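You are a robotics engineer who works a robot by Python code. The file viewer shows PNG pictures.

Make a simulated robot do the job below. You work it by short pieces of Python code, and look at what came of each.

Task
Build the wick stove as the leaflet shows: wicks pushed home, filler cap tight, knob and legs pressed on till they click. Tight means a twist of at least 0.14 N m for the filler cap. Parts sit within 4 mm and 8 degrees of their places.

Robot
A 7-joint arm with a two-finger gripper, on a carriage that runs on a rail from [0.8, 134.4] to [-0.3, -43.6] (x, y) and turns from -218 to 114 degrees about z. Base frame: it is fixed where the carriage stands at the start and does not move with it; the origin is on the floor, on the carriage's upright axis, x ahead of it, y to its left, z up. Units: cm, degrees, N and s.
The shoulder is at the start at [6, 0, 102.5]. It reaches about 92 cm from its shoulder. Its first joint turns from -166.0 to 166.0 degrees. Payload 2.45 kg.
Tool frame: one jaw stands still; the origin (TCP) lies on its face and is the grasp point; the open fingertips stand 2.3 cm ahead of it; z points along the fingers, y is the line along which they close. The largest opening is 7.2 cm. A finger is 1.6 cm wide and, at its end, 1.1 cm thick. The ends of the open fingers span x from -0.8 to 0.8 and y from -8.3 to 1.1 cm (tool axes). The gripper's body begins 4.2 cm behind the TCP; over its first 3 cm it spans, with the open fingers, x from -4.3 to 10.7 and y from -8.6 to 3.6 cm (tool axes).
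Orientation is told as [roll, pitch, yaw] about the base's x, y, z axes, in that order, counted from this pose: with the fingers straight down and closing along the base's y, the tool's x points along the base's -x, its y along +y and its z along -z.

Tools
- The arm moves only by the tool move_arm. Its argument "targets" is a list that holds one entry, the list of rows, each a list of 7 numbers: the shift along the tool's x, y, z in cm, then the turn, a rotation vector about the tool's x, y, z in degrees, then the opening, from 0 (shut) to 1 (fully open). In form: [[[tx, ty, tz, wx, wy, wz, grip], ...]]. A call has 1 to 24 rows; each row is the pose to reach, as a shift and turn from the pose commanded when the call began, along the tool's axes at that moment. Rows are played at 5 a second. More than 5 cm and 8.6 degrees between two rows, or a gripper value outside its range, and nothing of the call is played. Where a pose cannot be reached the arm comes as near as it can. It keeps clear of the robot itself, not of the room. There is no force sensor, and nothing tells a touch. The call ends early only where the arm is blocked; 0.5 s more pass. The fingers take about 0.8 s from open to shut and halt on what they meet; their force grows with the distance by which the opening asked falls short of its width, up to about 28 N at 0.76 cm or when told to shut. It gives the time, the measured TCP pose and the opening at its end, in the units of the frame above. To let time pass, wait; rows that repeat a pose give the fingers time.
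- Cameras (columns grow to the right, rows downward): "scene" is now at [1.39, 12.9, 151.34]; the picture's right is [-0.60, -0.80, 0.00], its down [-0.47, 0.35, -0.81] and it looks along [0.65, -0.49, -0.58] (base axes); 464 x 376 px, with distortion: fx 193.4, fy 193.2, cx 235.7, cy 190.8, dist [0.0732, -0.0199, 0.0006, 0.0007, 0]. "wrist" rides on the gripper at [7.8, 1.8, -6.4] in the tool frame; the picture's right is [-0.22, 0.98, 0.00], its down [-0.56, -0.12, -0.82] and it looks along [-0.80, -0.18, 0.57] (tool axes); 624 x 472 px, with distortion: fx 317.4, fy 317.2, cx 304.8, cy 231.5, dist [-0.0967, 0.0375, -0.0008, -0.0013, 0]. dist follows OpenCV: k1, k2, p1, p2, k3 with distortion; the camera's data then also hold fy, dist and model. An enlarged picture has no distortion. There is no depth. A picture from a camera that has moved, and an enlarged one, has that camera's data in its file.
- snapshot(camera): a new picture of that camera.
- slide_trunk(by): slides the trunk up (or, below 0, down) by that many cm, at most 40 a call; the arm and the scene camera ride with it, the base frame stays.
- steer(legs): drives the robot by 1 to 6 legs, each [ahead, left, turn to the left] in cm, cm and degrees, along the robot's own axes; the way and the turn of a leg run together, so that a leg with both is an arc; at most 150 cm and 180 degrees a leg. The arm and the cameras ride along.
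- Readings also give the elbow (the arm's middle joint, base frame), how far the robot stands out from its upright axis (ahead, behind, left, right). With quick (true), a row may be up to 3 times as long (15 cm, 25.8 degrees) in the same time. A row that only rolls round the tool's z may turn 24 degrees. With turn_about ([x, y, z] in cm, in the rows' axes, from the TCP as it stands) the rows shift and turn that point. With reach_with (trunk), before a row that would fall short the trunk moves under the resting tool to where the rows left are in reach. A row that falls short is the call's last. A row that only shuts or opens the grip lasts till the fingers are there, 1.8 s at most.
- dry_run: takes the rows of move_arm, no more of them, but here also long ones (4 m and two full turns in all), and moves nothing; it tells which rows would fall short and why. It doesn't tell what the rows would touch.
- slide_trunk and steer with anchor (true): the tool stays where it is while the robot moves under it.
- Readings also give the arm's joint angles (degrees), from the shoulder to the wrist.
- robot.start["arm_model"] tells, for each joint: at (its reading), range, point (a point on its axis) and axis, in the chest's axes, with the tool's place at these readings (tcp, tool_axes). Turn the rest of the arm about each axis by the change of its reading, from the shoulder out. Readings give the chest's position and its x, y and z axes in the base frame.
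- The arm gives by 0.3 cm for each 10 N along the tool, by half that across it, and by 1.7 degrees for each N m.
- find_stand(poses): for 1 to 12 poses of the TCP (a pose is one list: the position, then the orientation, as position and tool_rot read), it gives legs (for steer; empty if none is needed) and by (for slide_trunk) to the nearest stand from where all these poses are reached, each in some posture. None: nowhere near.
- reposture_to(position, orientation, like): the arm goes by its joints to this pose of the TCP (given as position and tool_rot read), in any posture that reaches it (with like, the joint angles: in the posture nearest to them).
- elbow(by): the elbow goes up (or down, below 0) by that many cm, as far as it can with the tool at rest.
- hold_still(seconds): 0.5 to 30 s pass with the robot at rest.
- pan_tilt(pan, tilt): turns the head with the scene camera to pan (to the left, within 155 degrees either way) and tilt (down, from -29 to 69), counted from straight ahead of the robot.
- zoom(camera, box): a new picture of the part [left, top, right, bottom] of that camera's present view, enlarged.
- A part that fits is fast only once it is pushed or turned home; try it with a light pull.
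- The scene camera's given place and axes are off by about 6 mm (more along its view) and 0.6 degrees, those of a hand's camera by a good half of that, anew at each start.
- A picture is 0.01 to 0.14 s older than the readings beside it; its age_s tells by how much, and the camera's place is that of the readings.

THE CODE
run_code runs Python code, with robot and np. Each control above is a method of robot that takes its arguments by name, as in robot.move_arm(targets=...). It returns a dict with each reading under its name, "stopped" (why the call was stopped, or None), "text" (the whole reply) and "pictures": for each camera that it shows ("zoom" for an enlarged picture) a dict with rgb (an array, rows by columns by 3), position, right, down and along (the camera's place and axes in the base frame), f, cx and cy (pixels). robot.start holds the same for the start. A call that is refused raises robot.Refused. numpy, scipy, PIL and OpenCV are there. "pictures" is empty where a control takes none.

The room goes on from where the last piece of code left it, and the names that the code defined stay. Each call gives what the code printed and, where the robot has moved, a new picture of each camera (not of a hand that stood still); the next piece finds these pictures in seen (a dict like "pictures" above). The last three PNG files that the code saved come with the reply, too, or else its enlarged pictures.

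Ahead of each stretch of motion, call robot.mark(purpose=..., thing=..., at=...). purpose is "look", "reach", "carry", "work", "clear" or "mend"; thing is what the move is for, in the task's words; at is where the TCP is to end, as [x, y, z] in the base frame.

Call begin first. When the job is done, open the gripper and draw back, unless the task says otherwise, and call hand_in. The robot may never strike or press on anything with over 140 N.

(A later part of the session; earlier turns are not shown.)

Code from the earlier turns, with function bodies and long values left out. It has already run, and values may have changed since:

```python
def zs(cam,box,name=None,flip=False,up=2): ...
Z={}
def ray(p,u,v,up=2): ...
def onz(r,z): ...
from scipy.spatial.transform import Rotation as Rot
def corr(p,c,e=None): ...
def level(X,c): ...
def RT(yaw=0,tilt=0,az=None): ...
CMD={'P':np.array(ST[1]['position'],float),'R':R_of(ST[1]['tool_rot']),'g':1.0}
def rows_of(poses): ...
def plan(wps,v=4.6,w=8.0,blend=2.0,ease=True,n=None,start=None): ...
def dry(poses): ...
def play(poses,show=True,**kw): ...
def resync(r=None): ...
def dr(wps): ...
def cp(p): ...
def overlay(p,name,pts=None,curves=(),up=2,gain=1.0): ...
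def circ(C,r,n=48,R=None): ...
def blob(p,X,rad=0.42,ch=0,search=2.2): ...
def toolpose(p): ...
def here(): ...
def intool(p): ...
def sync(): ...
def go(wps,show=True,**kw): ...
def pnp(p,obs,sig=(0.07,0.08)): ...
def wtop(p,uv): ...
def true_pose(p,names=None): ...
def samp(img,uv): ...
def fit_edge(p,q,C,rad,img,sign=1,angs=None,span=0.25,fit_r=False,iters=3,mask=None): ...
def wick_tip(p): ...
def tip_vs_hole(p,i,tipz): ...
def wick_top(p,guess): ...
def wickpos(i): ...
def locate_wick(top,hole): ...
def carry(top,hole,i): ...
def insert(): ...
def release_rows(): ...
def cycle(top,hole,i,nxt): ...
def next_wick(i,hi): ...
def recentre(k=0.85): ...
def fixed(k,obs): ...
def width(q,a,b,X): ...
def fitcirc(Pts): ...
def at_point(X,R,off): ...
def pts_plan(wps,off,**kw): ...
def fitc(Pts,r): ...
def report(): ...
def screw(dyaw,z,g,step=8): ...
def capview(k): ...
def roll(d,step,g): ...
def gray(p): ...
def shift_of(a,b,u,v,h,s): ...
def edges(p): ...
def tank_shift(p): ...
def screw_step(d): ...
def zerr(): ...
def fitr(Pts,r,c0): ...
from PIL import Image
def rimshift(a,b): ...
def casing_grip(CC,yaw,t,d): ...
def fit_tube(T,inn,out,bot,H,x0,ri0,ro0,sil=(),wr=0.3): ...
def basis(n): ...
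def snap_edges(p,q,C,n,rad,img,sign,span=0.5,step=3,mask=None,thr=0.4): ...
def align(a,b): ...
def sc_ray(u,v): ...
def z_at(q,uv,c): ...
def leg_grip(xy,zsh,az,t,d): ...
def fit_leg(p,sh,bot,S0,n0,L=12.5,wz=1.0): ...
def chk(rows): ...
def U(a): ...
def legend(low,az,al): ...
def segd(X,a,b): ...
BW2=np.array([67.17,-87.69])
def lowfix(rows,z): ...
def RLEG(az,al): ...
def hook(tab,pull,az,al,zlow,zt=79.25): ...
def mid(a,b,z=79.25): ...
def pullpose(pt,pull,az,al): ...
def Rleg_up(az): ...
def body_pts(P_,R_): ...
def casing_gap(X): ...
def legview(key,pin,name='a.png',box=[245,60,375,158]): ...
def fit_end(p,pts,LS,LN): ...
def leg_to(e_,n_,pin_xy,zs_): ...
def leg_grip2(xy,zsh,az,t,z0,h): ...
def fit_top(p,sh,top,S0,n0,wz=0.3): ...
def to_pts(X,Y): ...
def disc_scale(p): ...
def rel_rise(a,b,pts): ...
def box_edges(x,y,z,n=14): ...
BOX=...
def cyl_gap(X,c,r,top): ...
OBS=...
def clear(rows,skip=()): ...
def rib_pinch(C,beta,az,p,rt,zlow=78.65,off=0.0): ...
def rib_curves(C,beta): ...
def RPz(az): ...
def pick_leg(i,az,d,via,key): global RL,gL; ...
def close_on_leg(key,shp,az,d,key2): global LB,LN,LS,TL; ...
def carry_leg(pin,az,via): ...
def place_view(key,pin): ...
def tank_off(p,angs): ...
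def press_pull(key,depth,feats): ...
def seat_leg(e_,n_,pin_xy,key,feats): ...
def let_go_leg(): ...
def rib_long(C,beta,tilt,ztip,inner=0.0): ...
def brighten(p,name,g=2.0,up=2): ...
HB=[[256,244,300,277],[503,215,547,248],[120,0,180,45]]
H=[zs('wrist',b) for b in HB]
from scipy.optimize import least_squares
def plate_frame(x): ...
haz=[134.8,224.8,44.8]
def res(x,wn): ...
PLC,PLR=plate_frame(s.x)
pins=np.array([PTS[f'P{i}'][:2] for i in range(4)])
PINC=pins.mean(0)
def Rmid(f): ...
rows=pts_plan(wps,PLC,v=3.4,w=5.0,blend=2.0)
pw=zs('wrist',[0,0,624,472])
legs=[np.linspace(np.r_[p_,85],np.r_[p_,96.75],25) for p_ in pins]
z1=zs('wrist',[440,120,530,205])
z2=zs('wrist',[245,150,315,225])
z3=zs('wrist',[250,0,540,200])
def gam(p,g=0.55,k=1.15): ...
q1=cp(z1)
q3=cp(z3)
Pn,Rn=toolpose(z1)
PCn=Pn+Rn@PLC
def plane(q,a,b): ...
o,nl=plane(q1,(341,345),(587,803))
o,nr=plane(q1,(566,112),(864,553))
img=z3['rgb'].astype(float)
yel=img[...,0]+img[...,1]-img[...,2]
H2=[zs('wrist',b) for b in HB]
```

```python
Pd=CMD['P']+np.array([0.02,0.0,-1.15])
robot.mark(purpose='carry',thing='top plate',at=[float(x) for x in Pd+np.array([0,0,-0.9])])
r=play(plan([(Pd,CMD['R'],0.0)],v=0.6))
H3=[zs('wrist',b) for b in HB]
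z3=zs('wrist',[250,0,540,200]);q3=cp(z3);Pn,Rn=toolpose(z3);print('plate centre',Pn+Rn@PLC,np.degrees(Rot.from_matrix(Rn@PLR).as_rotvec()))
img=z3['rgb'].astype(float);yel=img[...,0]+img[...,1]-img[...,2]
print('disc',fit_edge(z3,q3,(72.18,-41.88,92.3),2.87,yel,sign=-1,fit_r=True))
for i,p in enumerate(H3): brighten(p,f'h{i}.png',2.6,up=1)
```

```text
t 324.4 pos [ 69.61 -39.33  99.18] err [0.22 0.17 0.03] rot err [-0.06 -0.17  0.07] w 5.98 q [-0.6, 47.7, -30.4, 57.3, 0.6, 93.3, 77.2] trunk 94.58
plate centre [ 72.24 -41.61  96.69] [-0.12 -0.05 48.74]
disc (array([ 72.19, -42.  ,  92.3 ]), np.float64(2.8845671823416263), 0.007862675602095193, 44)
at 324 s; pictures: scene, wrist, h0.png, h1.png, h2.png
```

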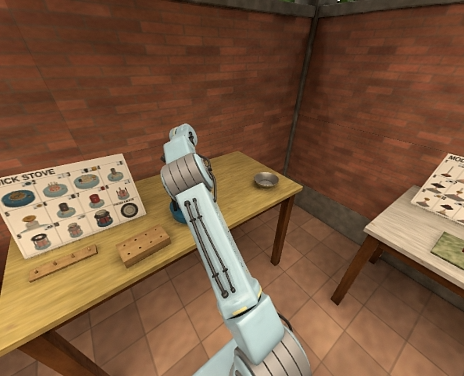

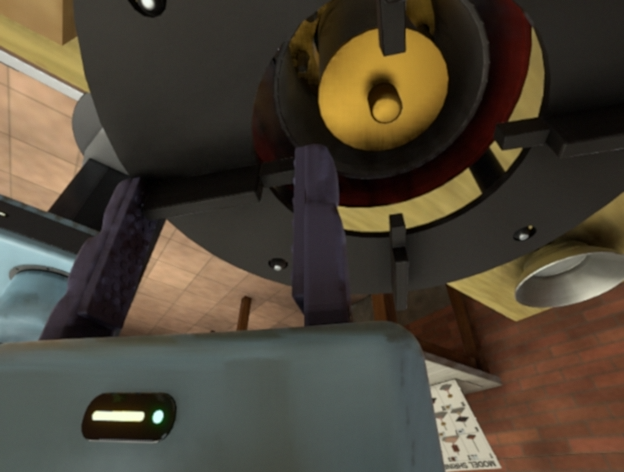

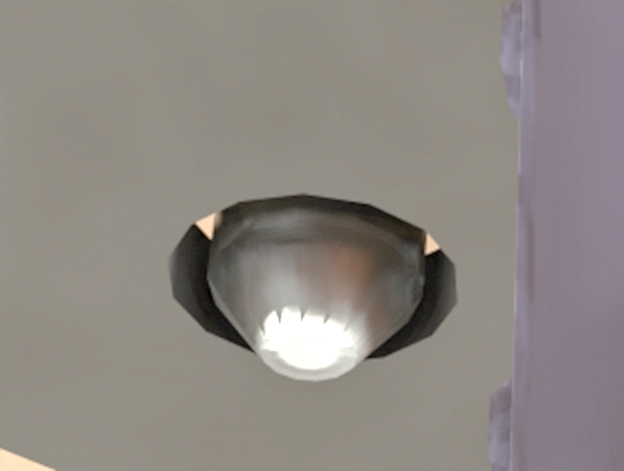

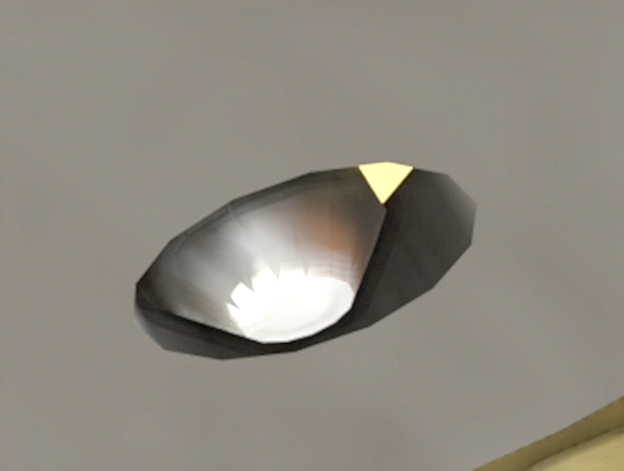

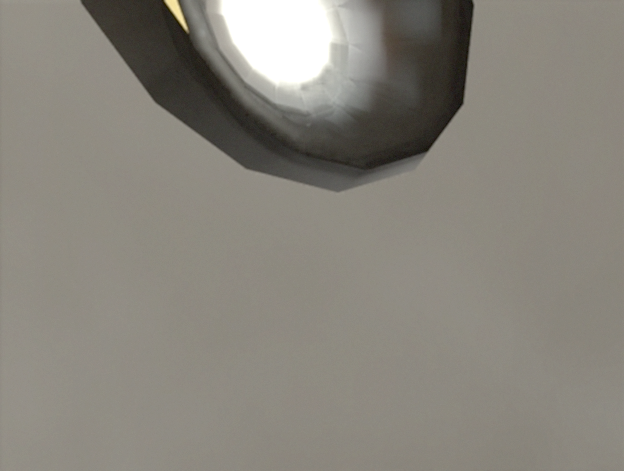

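```python
for p,uv,az in zip(H3,[(308,350),(296,311)],haz):
    O,d=ray(intool(p),*uv,1);t=((PLC+0.06*PLR[:,2]-O)@PLR[:,2])/(d@PLR[:,2]);X=PLR.T@(O+t*d-PLC)-8.5*U(az);print('pin minus hole (base)',Rn@PLR@X)
Pd=CMD['P']+np.array([-0.07,-0.13,-0.86])
r=play(plan([(Pd,CMD['R'],0.0)],v=0.5))
H4=[zs('wrist',b) for b in ([256,244,308,283],[503,215,555,254],[120,0,180,45])]
z3=zs('wrist',[250,0,540,200]);q3=cp(z3);Pn,Rn=toolpose(z3);print('plate centre',Pn+Rn@PLC,np.degrees(Rot.from_matrix(Rn@PLR).as_rotvec()))
img=z3['rgb'].astype(float);yel=img[...,0]+img[...,1]-img[...,2]
print('disc',fit_edge(z3,q3,(72.18,-41.88,92.3),2.87,yel,sign=-1,fit_r=True))
for i,p in enumerate(H4): brighten(p,f'h{i}.png',2.6,up=1)
```

```text
pin minus hole (base) [-0.31 -0.17  0.06]
pin minus hole (base) [-0.12 -0.11  0.06]
t 325.3 pos [ 69.32 -39.46  98.46] err [0.   0.17 0.17] rot err [-0.14  0.04 -0.02] w 5.98 q [-0.8, 47.7, -30.4, 58.6, 1.1, 91.9, 77.4] trunk 94.62
plate centre [ 72.08 -41.58  95.94] [-0.16  0.09 48.74]
disc (array([ 72.23, -41.84,  92.3 ]), np.float64(2.8683644839611544), 0.005327690500534388, 55)
at 325 s; pictures: scene, wrist, h0.png, h1.png, h2.png
```

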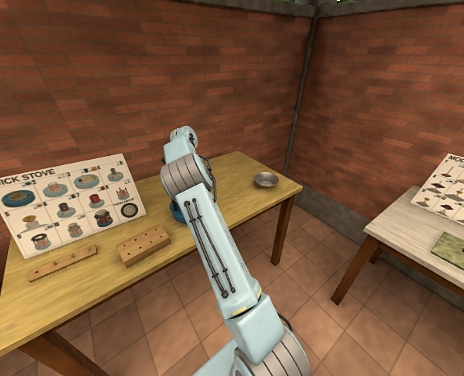

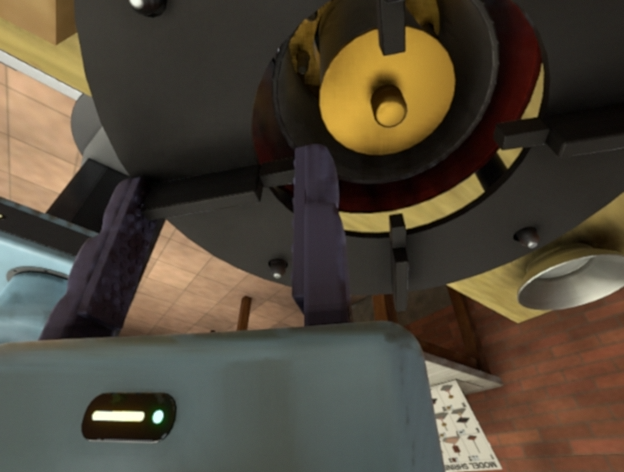

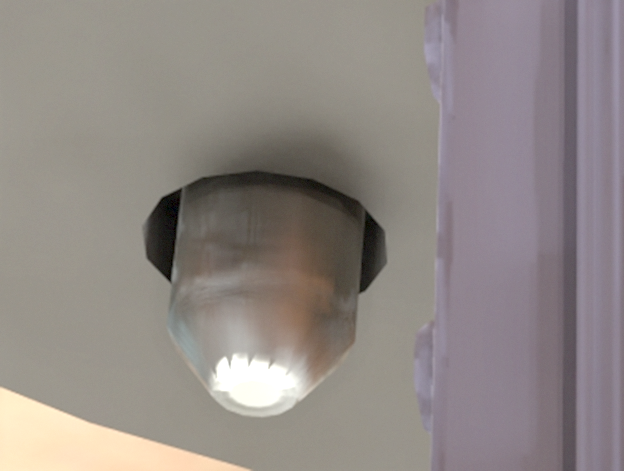

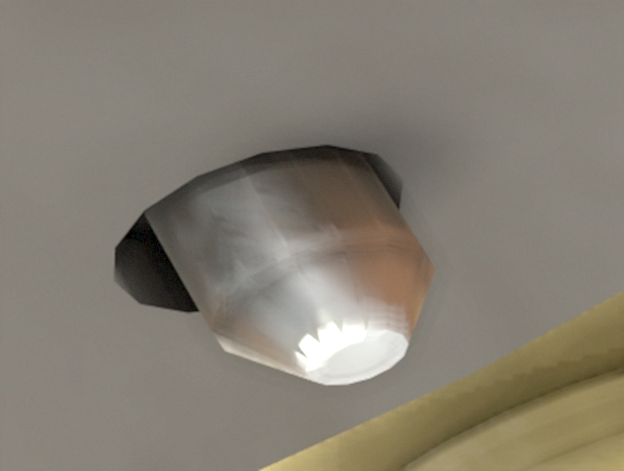

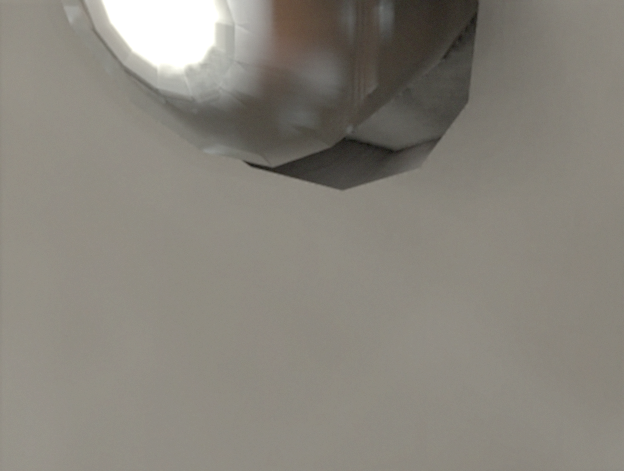

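```python
zb1=zs('wrist',[505,225,624,315]);zb2=zs('scene',[246,166,286,196])
Z['bw_w']=zb1;Z['bw_s']=zb2
cur=[circ(np.r_[BW2[:2],82.45],7.36,60),circ(np.r_[BW2[:2],78.05],4.3,40)]
overlay(gam(zb1,0.8,1.1),'a.png',pts={},curves=cur,up=2);overlay(gam(zb2,0.8,1.1),'b.png',pts={},curves=cur,up=2)
print(robot.start['arm_model'])
```

```text
{'at': [103.81, 13.97, 31.66, 112.8, -26.55, 65.1, -85.58], 'range': [[-164.0, 164.0], [-84.0, 118.0], [-147.0, 147.0], [2.0, 147.0], [-164.0, 164.0], [-164.0, 164.0], [-172.0, 172.0]], 'point': [[6.0, 0.0, -16.84], [6.0, 0.0, 0.0], [5.3, -2.85, 11.82], [4.86, -13.07, 38.6], [8.34, -23.2, 35.85], [15.18, -40.04, 23.39], [15.18, -40.04, 16.39]], 'axis': [[0.0, 0.0, -1.0], [0.9711, -0.2386, 0.0], [-0.0576, -0.2345, 0.9704], [0.9481, 0.2915, 0.1267], [0.3105, -0.7641, -0.5655], [0.8634, 0.0664, -0.5001], [0.0001, -0.0005, -1.0]], 'slides': [False, False, False, False, False, False, False], 'tcp': [15.18, -40.04, 5.23], 'tool_axes': [[-1.0, 0.0001, -0.0001], [0.0001, 1.0, -0.0005], [0.0001, -0.0005, -1.0]]}
at 325 s; pictures: a.png, b.png
```

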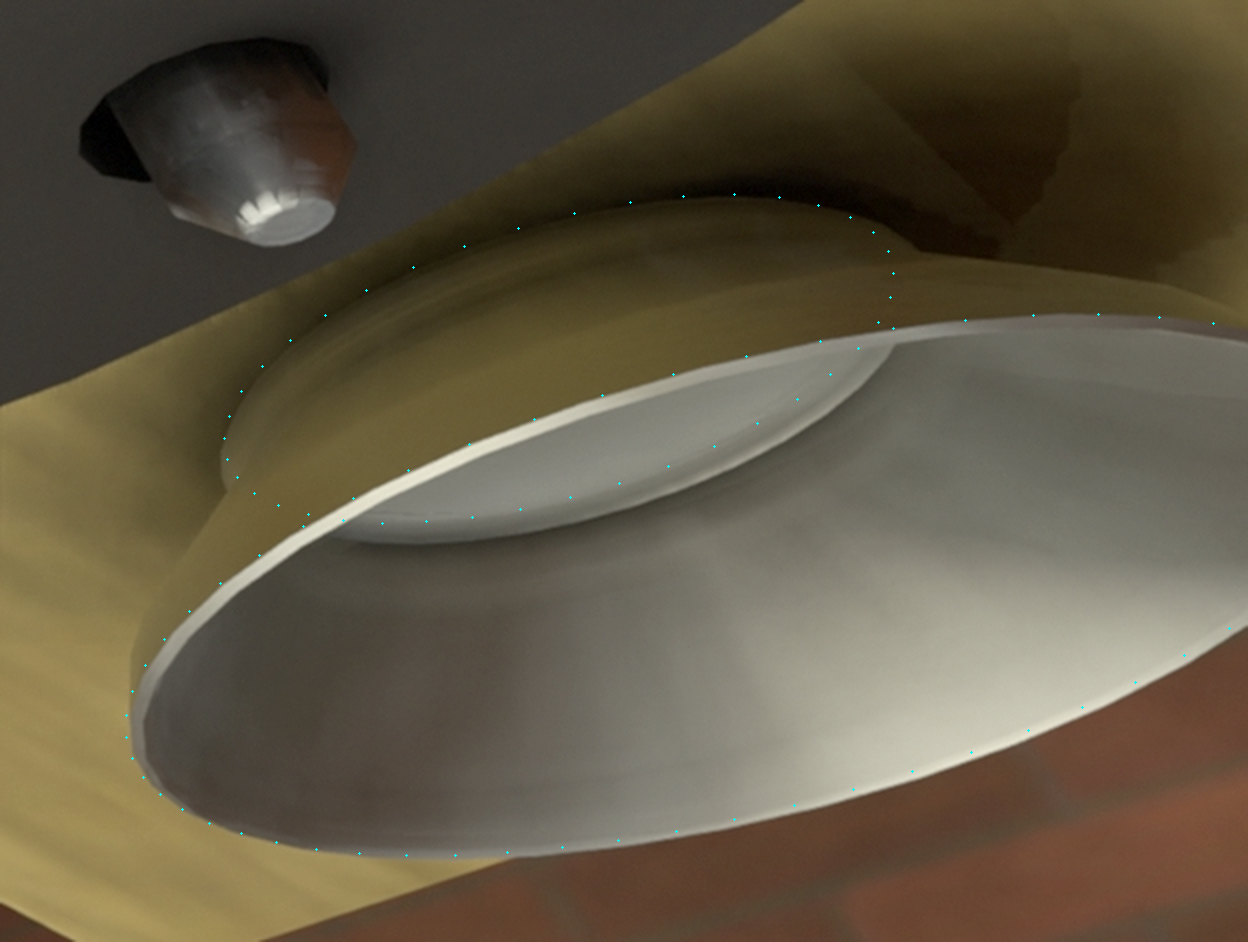

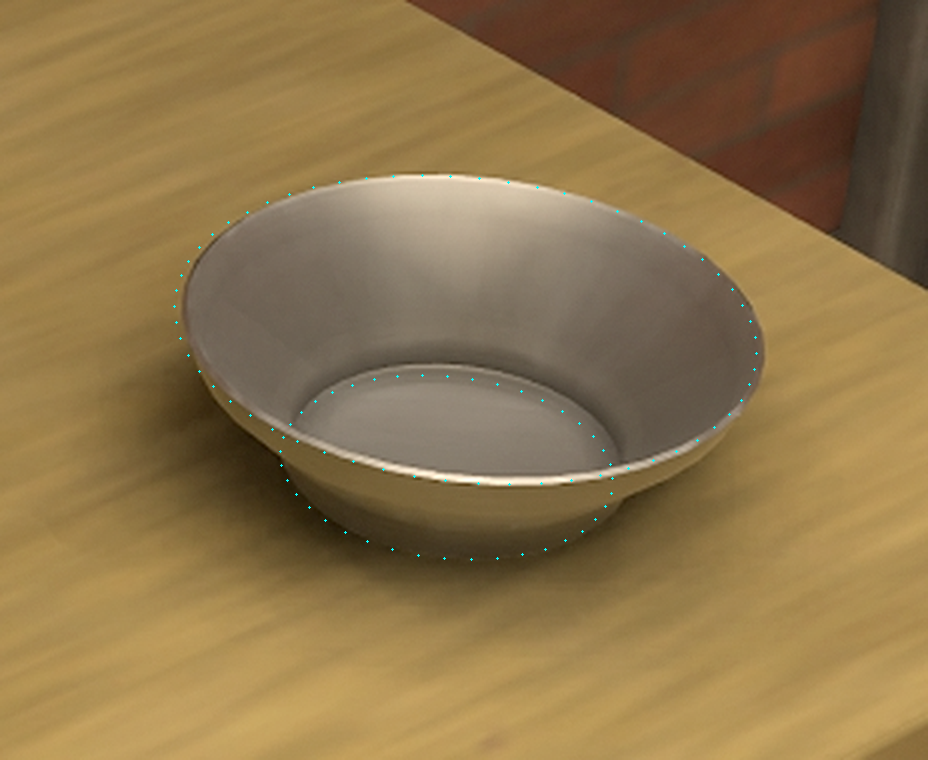

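```python
qb=cp(zb1)
rim=[(131,735),(150,780),(200,818),(280,844),(380,856),(480,857),(600,849),(720,829),(840,799),(960,762),(1080,713),(1200,652),(1200,322),(1100,314),(1000,316),(900,327),(800,345),(700,367),(600,397),(500,433),(400,474),(300,530),(220,588),(165,645),(138,690)]
for z in (82.35,82.45,82.55):
    E=np.array([onz(ray(qb,u,v),z)[:2] for u,v in rim]);s=least_squares(lambda x:np.linalg.norm(E-x[:2],axis=1)-x[2],[67.2,-87.7,7.3]);print(z,s.x,np.abs(s.fun).max().round(2))
    if z==82.45: BWw=s.x[:2].copy()
left=[(223,440),(221,458),(226,480),(228,491),(210,516),(190,545),(168,577),(148,606),(139,624),(133,650),(130,690)]
right=[(860,213),(885,225),(905,240),(920,252),(980,257),(1050,266),(1110,275),(1165,284),(1200,294),(1247,311)]
under=[(300,335),(400,280),(500,238),(600,211),(700,197),(780,198)]
zz=np.arange(78.05,82.5,0.25)
for nm,S in (('left',left),('right',right),('under',under)):
    D=np.array([[np.linalg.norm(onz(ray(qb,u,v),z)[:2]-BWw) for z in zz] for u,v in S]);print(nm,D.min(0).round(2))
print('z',zz)
```

```text
82.35 [ 67.19 -88.03   7.46] 0.1
82.45 [ 67.22 -87.8    7.43] 0.1
82.55 [ 67.26 -87.58   7.4 ] 0.1
left [4.42 4.53 4.58 4.65 4.76 4.92 5.12 5.36 5.62 5.87 6.12 6.37 6.62 6.87 7.05 7.15 7.26 7.41]
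right [4.38 4.48 4.53 4.6  4.72 4.88 5.08 5.32 5.59 5.87 6.14 6.36 6.61 6.84 7.04 7.18 7.34 7.53]
under [ 4.26  4.57  4.87  5.2   5.54  5.9   6.27  6.65  7.04  7.44  7.85  8.26  8.68  9.1   9.52  9.95 10.38 10.81]
z [78.05 78.3  78.55 78.8  79.05 79.3  79.55 79.8  80.05 80.3  80.55 80.8  81.05 81.3  81.55 81.8  82.05 82.3 ]
at 325 s; pictures: none, as the robot has not moved
```

```python
BW3=np.array([67.18,-87.79])
OBS['plate']=((72.14,-41.69),10.3,97.55)
def bowl_grip(C,G,tilt=37.5,overlap=2.9,gap=0.0,zrim=82.45):
    R=RT(G+90-360,tilt,G+180)
    rimpt=np.r_[C[:2],zrim]+7.18*U(G)
    return rimpt-R@np.array([0,0.04-gap,2.27-overlap]),R
GB=135
Pg,Rg=bowl_grip(BW3,GB);print(Pg,Rg.round(2))
Ppre,_=bowl_grip(BW3,GB,overlap=0.5,gap=0.6)
P0_=CMD['P'].copy();R0_=CMD['R'].copy()
def Rm(f): return R0_@Rot.from_rotvec(f*Rot.from_matrix(R0_.T@Rg).as_rotvec()).as_matrix()
rel=[(P0_,R0_,1.0)]
st=(P0_,R0_,1.0)
wps=[(P0_+0.35*R0_[:,1]+np.array([0,0,1.2]),R0_,1.0),(P0_+0.8*R0_[:,1]+np.array([0,0,4.6]),R0_,0.95),((64.0,-60.0,102.5),Rm(0.45),0.55),(Ppre-6.0*Rg[:,2]+np.array([0,0,1.5]),Rg,0.25),(Ppre-2.0*Rg[:,2],Rg,0.24),(Ppre,Rg,0.24)]
rows=rel+plan(wps,v=4.2,w=7.0,blend=1.5,start=st)
chk(rows);clear(rows[4:]);clear(rows[8:])
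for P_,R_,g in rows:
    tip=P_+R_@np.array([0,0.5,2.3]);tm=P_+R_@np.array([0,-7.2*g-1.1,2.3])
    print(P_.round(2),round(g,2),'tips z',tip[2].round(1),tm[2].round(1),'r from stove',np.linalg.norm(tip[:2]-PINC).round(1),np.linalg.norm(tm[:2]-PINC).round(1))
print(len(rows));print(dry(rows)['text'])
print(BOX.min(0),BOX.max(0))
```

```text
[ 62.35 -82.96  81.93] [[ 0.71  0.56  0.43]
 [ 0.71 -0.56 -0.43]
 [-0.    0.61 -0.79]]
max step 4.02 3.58
wrist dist [67.4, 68.1, 69.3, 68.9, 68.2, 67.5, 67.1, 66.8, 66.2, 65.5, 65.0, 64.7, 64.7, 65.0, 66.2, 67.3, 68.0]
{'table-box': 4.6, 'bowl-link': 5.8, 'bowl-box': 6.0, 'plate-box': 7.8, 'P2-box': 9.1, 'plate-link': 9.2, 'P3-box': 9.7}
{'table-box': 4.6, 'bowl-link': 5.8, 'bowl-box': 6.0, 'plate-box': 7.8, 'P3-box': 9.7, 'plate-link': 11.9, 'bowl-wrist': 13.3}
[ 69.32 -39.63  98.29] 1.0 tips z 96.0 96.0 r from stove 3.0 11.8
[ 69.55 -39.84  99.58] 1.0 tips z 97.3 97.3 r from stove 2.7 11.5
[ 69.79 -40.24 102.07] 0.96 tips z 99.8 99.8 r from stove 2.2 10.7
[ 68.96 -43.38 102.82] 0.89 tips z 100.6 100.2 r from stove 3.2 9.1
[ 67.81 -47.23 102.75] 0.81 tips z 100.5 99.7 r from stove 6.9 9.1
[ 66.66 -51.08 102.67] 0.73 tips z 100.5 99.4 r from stove 10.9 11.0
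[ 65.51 -54.93 102.6 ] 0.65 tips z 100.5 99.1 r from stove 15.0 14.0
[ 64.37 -58.77 102.51] 0.57 tips z 100.4 98.9 r from stove 19.0 17.7
[ 63.43 -62.29 101.1 ] 0.52 tips z 99.1 97.3 r from stove 22.7 21.2
[ 62.59 -65.64  99.05] 0.46 tips z 97.1 95.2 r from stove 26.2 24.6
[ 61.75 -68.99  97.  ] 0.41 tips z 95.2 93.1 r from stove 29.8 28.2
[ 60.91 -72.34  94.95] 0.36 tips z 93.2 91.1 r from stove 33.3 31.8
[ 60.07 -75.69  92.9 ] 0.31 tips z 91.2 89.1 r from stove 36.8 35.4
[ 59.3  -78.98  90.8 ] 0.26 tips z 89.3 87.2 r from stove 40.2 39.0
[ 60.14 -80.75  87.57] 0.24 tips z 86.1 84.0 r from stove 41.7 40.5
[ 61.09 -81.7   85.27] 0.24 tips z 83.7 81.7 r from stove 42.4 41.1
[ 61.66 -82.27  84.2 ] 0.24 tips z 82.7 80.6 r from stove 42.8 41.5
17
every row is in reach
every row is in reach
[-4.3 -8.  -9.5] [10.7  3.6 -4.2]
at 325 s; pictures: scene, wrist
```

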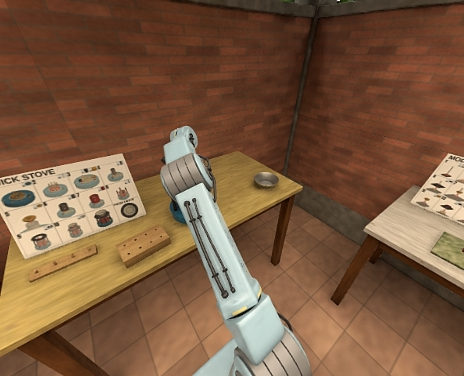

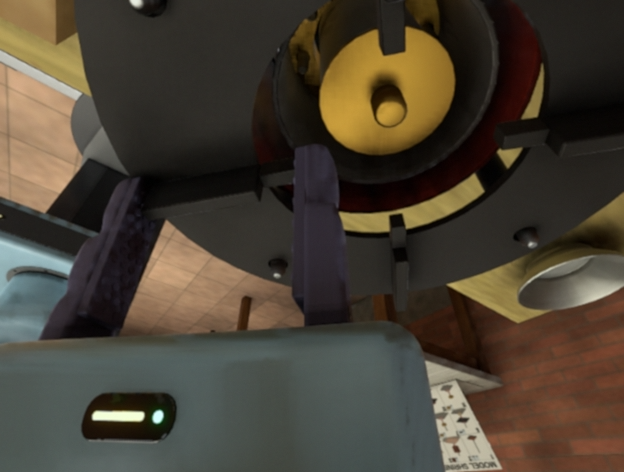

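```python
Pup=P0_+0.6*R0_[:,1]+np.array([0,0,3.4])
robot.mark(purpose='clear',thing='top plate',at=[float(x) for x in Pup])
r=play([(P0_,R0_,1.0),(P0_+0.3*R0_[:,1]+np.array([0,0,0.4]),R0_,1.0),(P0_+0.45*R0_[:,1]+np.array([0,0,2.0]),R0_,1.0),(Pup,R0_,1.0)])
pw=zs('wrist',[0,0,624,472]);Z['pl_e']=pw
def plate_curves(C,az,ztop=95.9):
    out=[]
    for k in range(4):
        u=U(az+90*k);v=U(az+90*k+90)
        for s_ in (-0.28,0.28): out.append(np.linspace(np.r_[C[:2],ztop+1.6]+4.85*u+s_*v,np.r_[C[:2],ztop+1.6]+9.3*u+s_*v,14))
    return out+[circ(np.r_[C[:2],ztop],10.17,120),circ(np.r_[C[:2],ztop],5.0,60)]
overlay(pw,'w.png',pts={f'p{i}':np.r_[pins[i],96.75] for i in range(4)},curves=plate_curves(PINC,48.6),up=2,gain=1.6)
wps=[(P0_+1.0*R0_[:,1]+np.array([-0.5,-2.0,4.7]),Rm(0.05),0.93),((64.0,-60.0,102.5),Rm(0.45),0.55),(Ppre-6.0*Rg[:,2]+np.array([0,0,1.5]),Rg,0.25),(Ppre-2.0*Rg[:,2],Rg,0.24),(Ppre,Rg,0.24)]
rows=plan(wps,v=4.2,w=7.0,blend=1.5)
lo=min((P_+R_@np.array([0,-7.2*g-1.1,2.3]))[2] for P_,R_,g in rows if np.linalg.norm((P_+R_@np.array([0,-7.2*g-1.1,2.3]))[:2]-PINC)<12.5);print('lowest tip over stove',lo)
assert lo>98.5
robot.mark(purpose='reach',thing='bowl',at=[float(x) for x in Pg])
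r=play(rows)
pw=zs('wrist',[0,0,624,472]);Z['bw_a']=pw
overlay(pw,'w2.png',pts={},curves=[circ(np.r_[BW3,82.45],7.4,90),circ(np.r_[BW3,78.5],4.2,60)],up=2,gain=1.2)
print(toolpose(pw)[0],Ppre)
```

```text
t 326.8 pos [ 69.8  -39.96 101.72] err [0.03 0.07 0.03] rot err [-0.06 -0.17 -0.03] w 7.18 q [0.9, 48.1, -30.4, 51.5, -2.5, 99.8, 75.6] trunk 94.61
lowest tip over stove 99.42563847061459
t 330.6 pos [ 61.77 -82.33  84.26] err [ 0.11 -0.06  0.06] rot err [-0.14  0.   -0.1 ] w 1.74 q [35.2, 63.5, -22.9, 55.7, 28.9, 32.8, 59.5] trunk 94.61
[ 61.81 -82.12  84.29] [ 61.66 -82.27  84.2 ]
at 331 s; pictures: scene, wrist, w.png, w2.png
```

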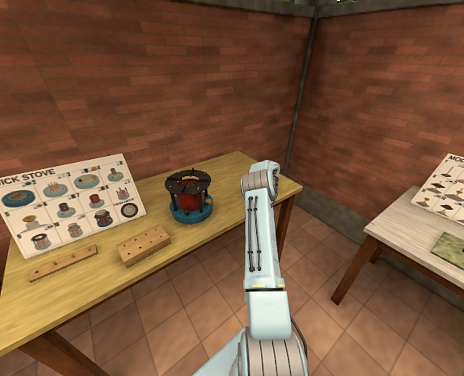

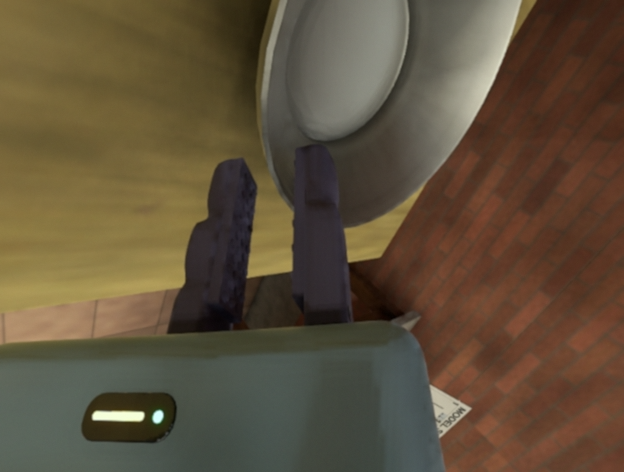

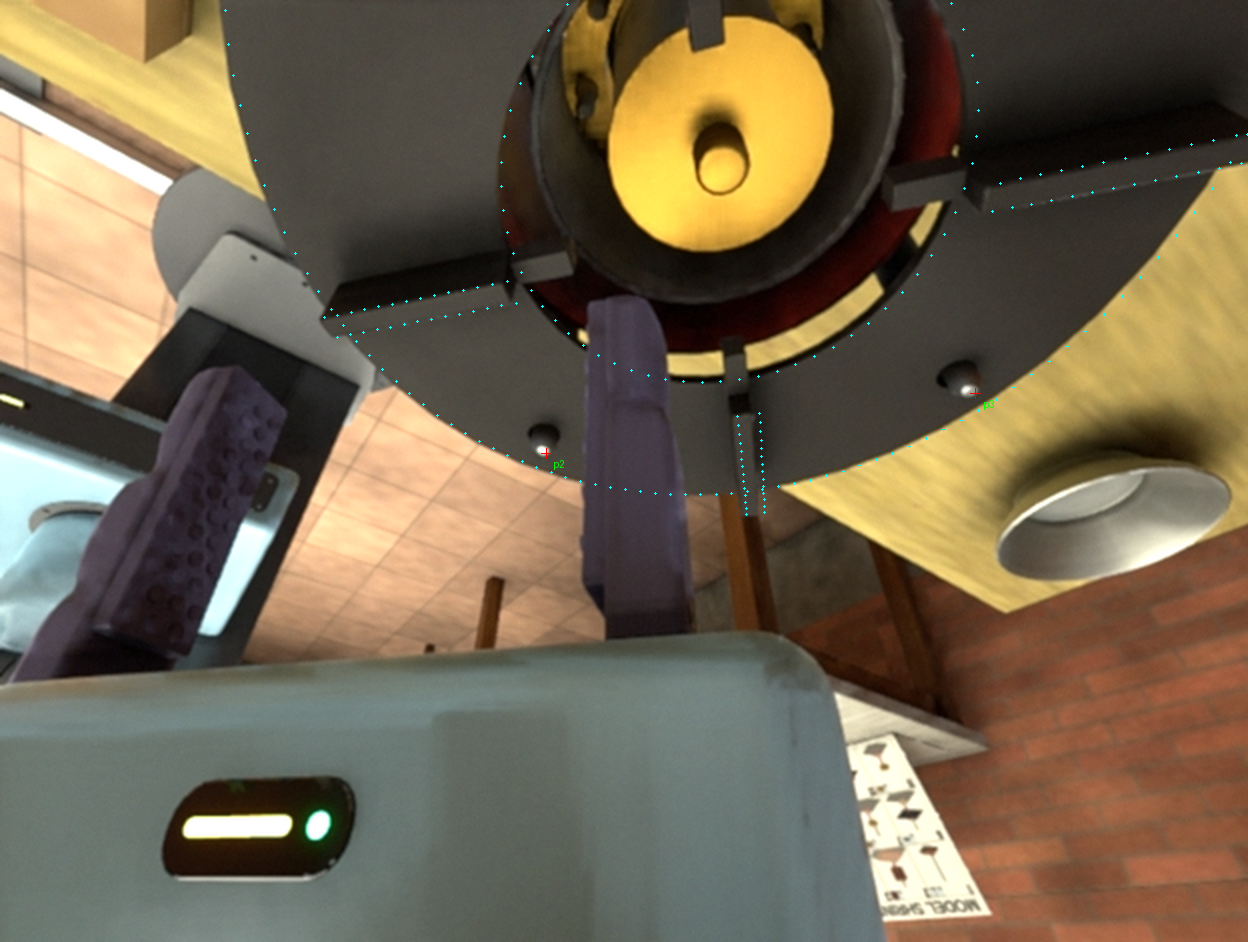

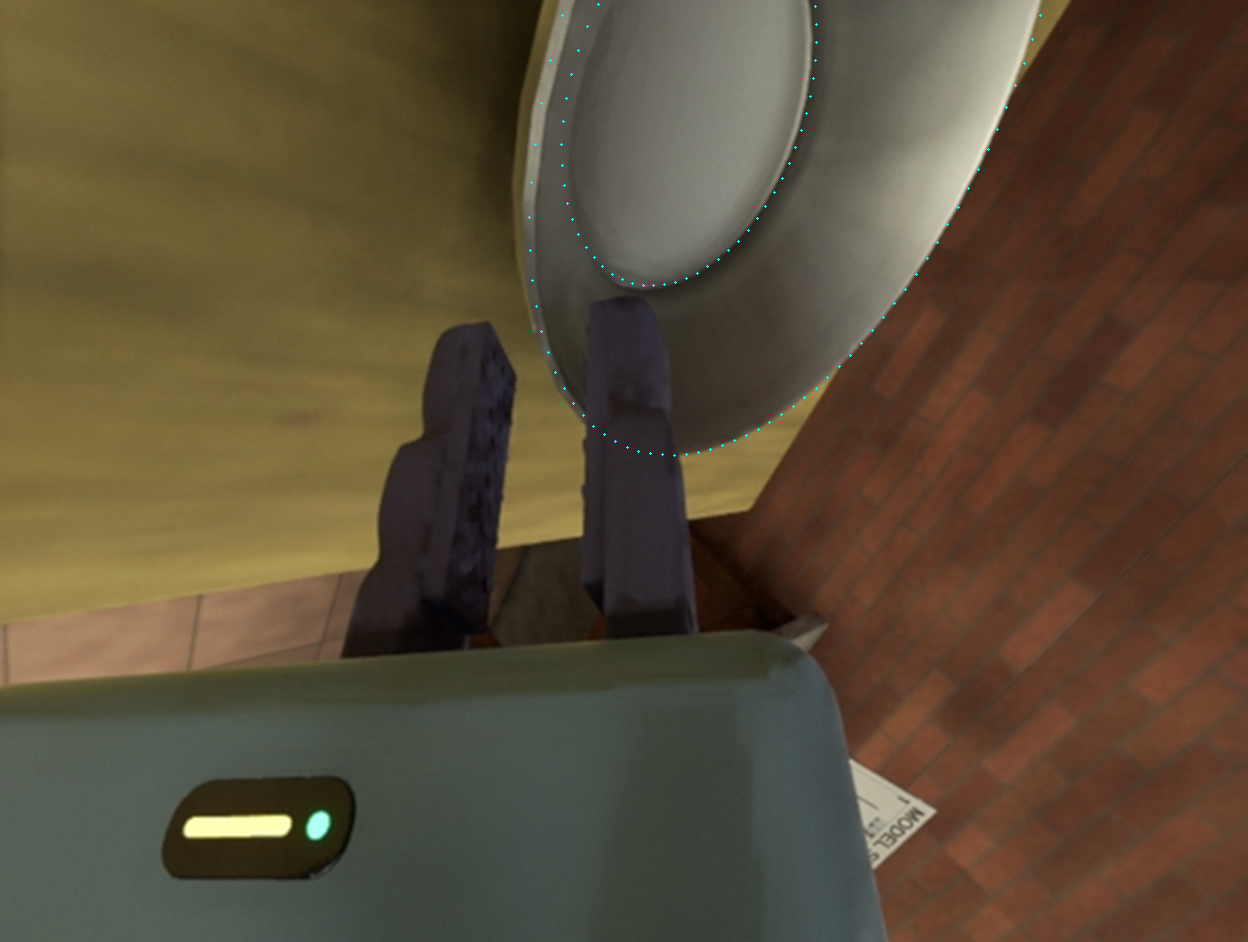

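```python
ps=zs('scene',[158,162,226,228]);Z['st_pl']=ps
overlay(gam(ps,0.7,1.15),'s.png',pts={f'p{i}':np.r_[pins[i],96.75] for i in range(4)},curves=[circ(np.r_[PINC,95.9],10.17,60)],up=2)
za=zs('wrist',[230,0,540,235]);Z['bw_a2']=za
overlay(za,'a.png',pts={},curves=[circ(np.r_[BW3,82.45],7.4,60)],up=2,gain=1.3)
```

```text
at 331 s; pictures: s.png, a.png
```

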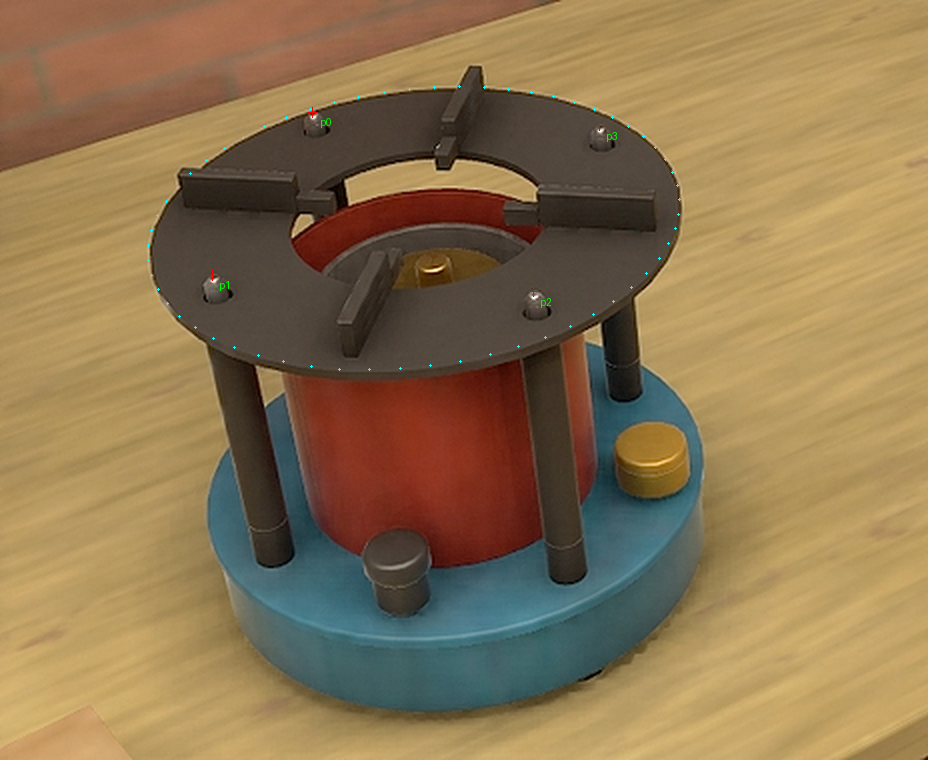

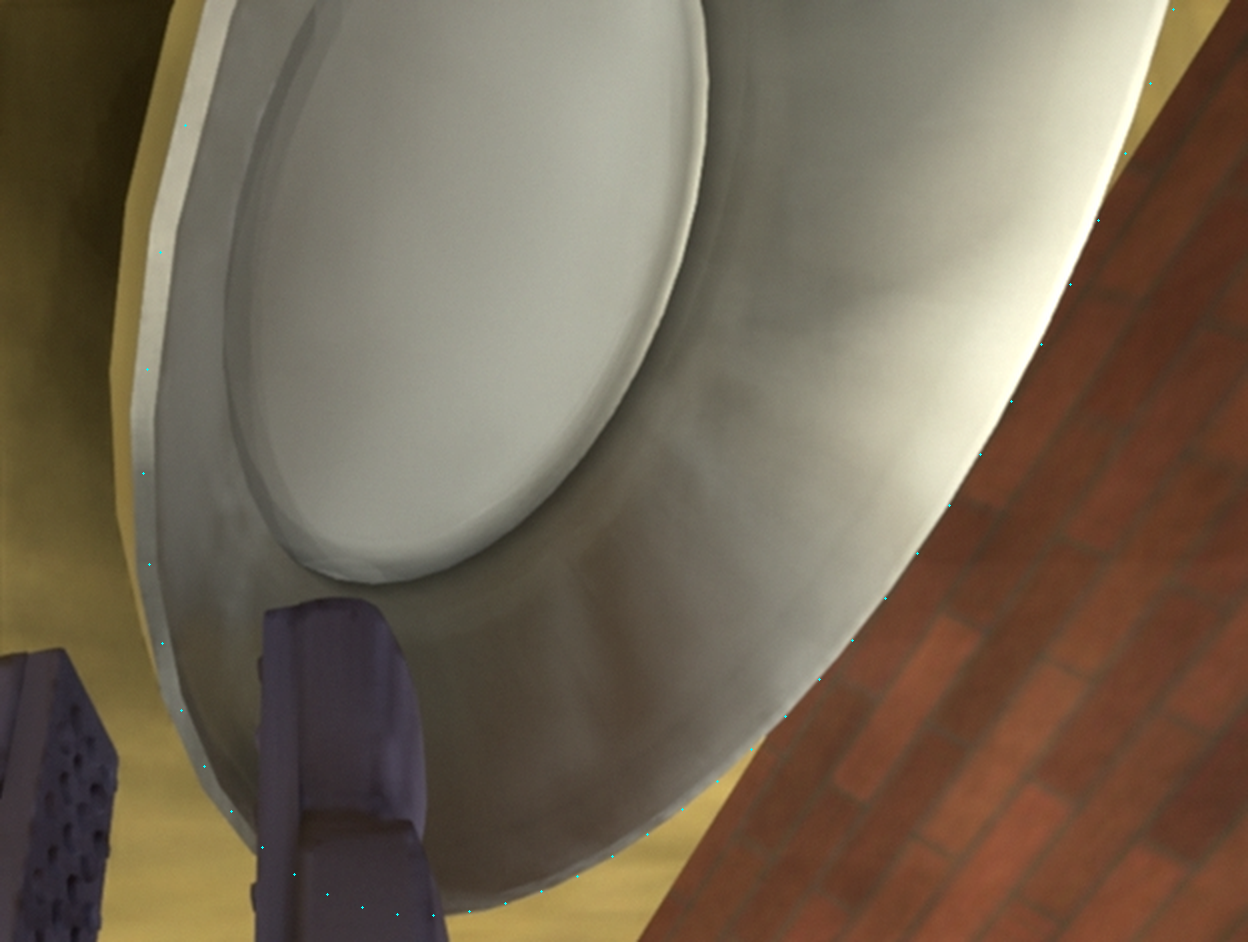

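```python
qa=cp(za)
outer=[(206,0),(178,122),(150,236),(140,330),(131,415),(133,500),(137,575),(150,645),(163,697),(183,745),(202,785),(228,820),(252,850),(450,914),(500,905),(560,882),(620,849),(680,808),(740,760),(800,700),(860,628),(920,547),(980,452),(1040,343),(1100,212),(1140,100),(1168,0)]
inner=[(237,5),(207,110),(180,215),(167,310),(157,400),(156,490),(158,570),(170,640),(183,700),(215,780),(250,828)]
Pn,Rn=toolpose(za)
for z in (82.35,82.45,82.55):
    E=np.array([onz(ray(qa,u,v),z)[:2] for u,v in outer]);s=least_squares(lambda x:np.linalg.norm(E-x[:2],axis=1)-x[2],[67.2,-87.7,7.3])
    Ei=np.array([onz(ray(qa,u,v),z)[:2] for u,v in inner]);ri=np.linalg.norm(Ei-s.x[:2],axis=1)
    rp=np.r_[s.x[:2],z]+ri.mean()*U(GB)
    print(z,s.x,np.abs(s.fun).max().round(2),'inner r',ri.mean().round(2),ri.std().round(3),'rim pt in tool',Rn.T@(rp-Pn))
# the outer silhouette on the left gives the kink
for uv in [(168,0),(147,105),(124,210),(116,295),(109,375),(112,450),(116,515),(135,590)]:
    print([round(float(np.linalg.norm(onz(ray(qa,*uv),z)[:2]-BW3)),2) for z in (81.0,81.25,81.5,81.75)],end=' ')
```

```text
82.35 [ 67.16 -87.84   7.49] 0.1 inner r 7.3 0.04 rim pt in tool [-0.26 -0.76  1.86]
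82.45 [ 67.14 -87.69   7.4 ] 0.1 inner r 7.21 0.04 rim pt in tool [-0.16 -0.73  1.76]
82.55 [ 67.12 -87.53   7.3 ] 0.09 inner r 7.12 0.039 rim pt in tool [-0.06 -0.69  1.66]
[6.87, 7.02, 7.18, 7.33] [6.81, 6.97, 7.13, 7.28] [6.85, 7.0, 7.15, 7.31] [6.83, 6.99, 7.14, 7.29] [6.87, 7.02, 7.16, 7.31] [6.88, 7.01, 7.15, 7.29] [6.92, 7.04, 7.17, 7.3] [6.9, 7.01, 7.11, 7.23]
at 331 s; pictures: none, as the robot has not moved
```

```python
Pc,Rc=CMD['P'].copy(),CMD['R'].copy()
T_=lambda x,y,z:Pc+Rc@np.array([x,y,z])
robot.mark(purpose='reach',thing='bowl',at=[float(x) for x in T_(-0.14,-0.68,2.4)])
r=play([(T_(-0.05,-0.1,0.9),Rc,0.24),(T_(-0.11,-0.3,1.9),Rc,0.24),(T_(-0.14,-0.52,2.35),Rc,0.17),(T_(-0.14,-0.68,2.4),Rc,0.17),(T_(-0.14,-0.68,2.4),Rc,0.0)])
pw=zs('wrist',[0,0,624,472]);Z['bw_b']=pw
BW4=np.array([67.14,-87.69])
overlay(pw,'w2.png',pts={},curves=[circ(np.r_[BW4,82.45],7.4,90),circ(np.r_[BW4,78.5],4.2,60)],up=2,gain=1.2)
zb=zs('wrist',[225,120,365,290]);brighten(zb,'b.png',2.4)
print(toolpose(pw)[0])
```

```text
t 332.4 pos [ 62.37 -83.    82.  ] err [0.16 0.02 0.12] rot err [ 0.07 -0.21 -0.1 ] w 0.53 q [35.8, 66.7, -22.7, 52.5, 29.3, 32.6, 60.0] trunk 94.61
[ 62.43 -82.84  82.01]
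at 332 s; pictures: scene, wrist, w2.png, b.png
```

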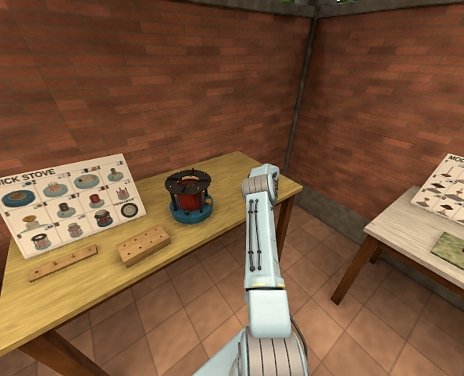

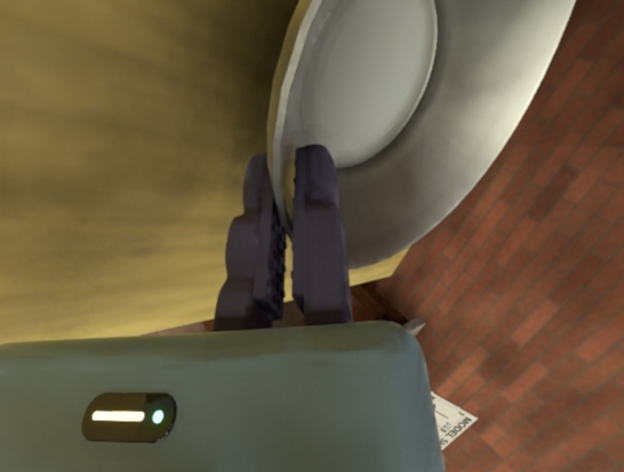

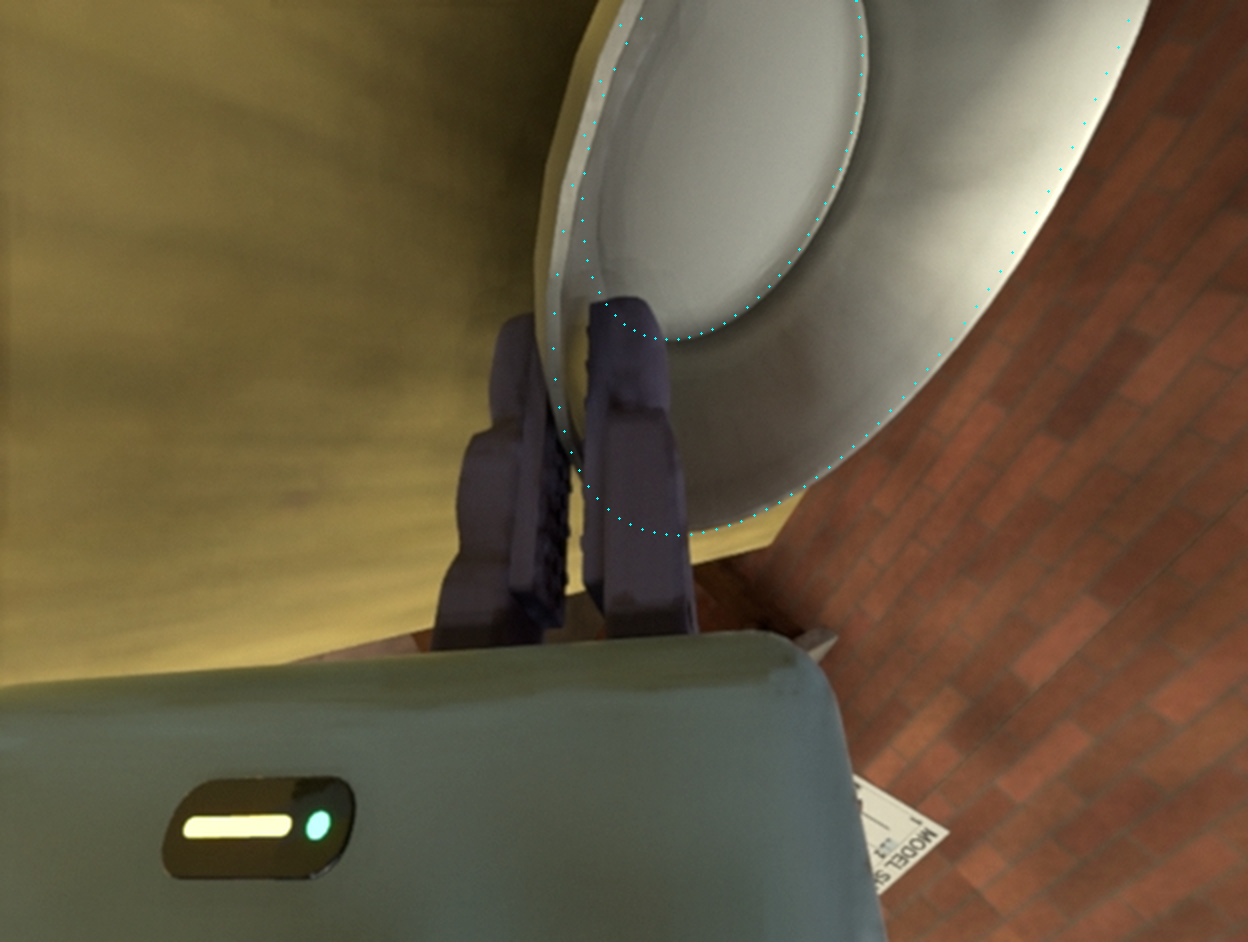

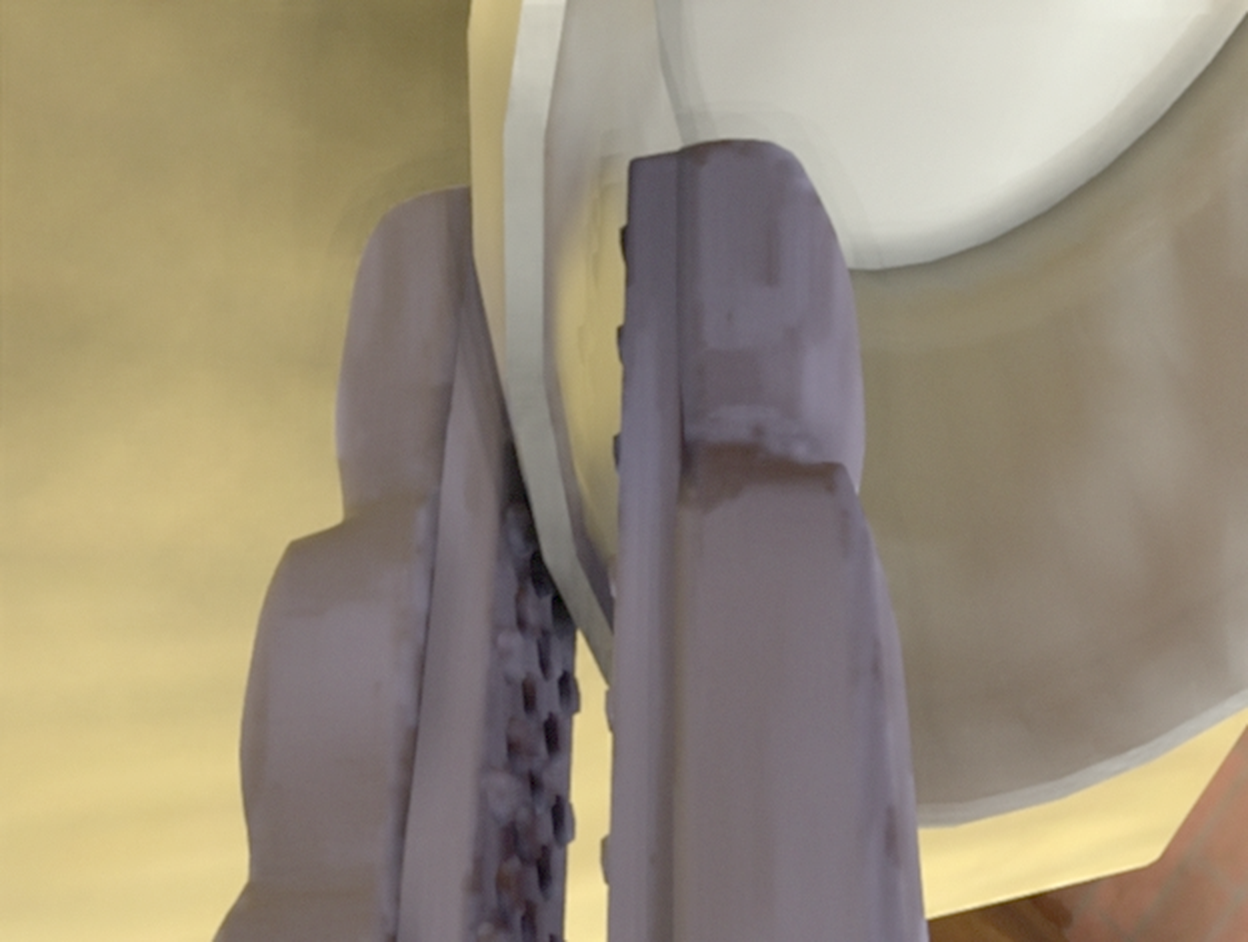

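```python
Pl=CMD['P']+np.array([0,0.3,2.6])
robot.mark(purpose='carry',thing='bowl',at=[float(x) for x in Pl])
r=play(plan([(Pl,CMD['R'],0.0)],v=1.3))
pw=zs('wrist',[0,0,624,472]);Z['bw_c']=pw
a=np.clip(Z['bw_b']['rgb']*1.3,0,255);b=np.clip(pw['rgb']*1.3,0,255)
I=np.stack([a.mean(2),b.mean(2),b.mean(2)],-1).astype(np.uint8)
Image.fromarray(I).resize((1248,944),Image.LANCZOS).save('d.png')
za=zs('wrist',[235,0,595,275]);Z['bw_c2']=za
overlay(za,'a.png',pts={},curves=[],up=2,gain=1.3)
```

```text
t 333.8 pos [ 62.22 -82.73  84.58] err [ 0.01 -0.01  0.1 ] rot err [ 0.07 -0.21 -0.1 ] w 0.53 q [35.2, 64.4, -23.5, 53.3, 28.4, 34.4, 60.1] trunk 94.61
at 334 s; pictures: scene, wrist, d.png, a.png
```

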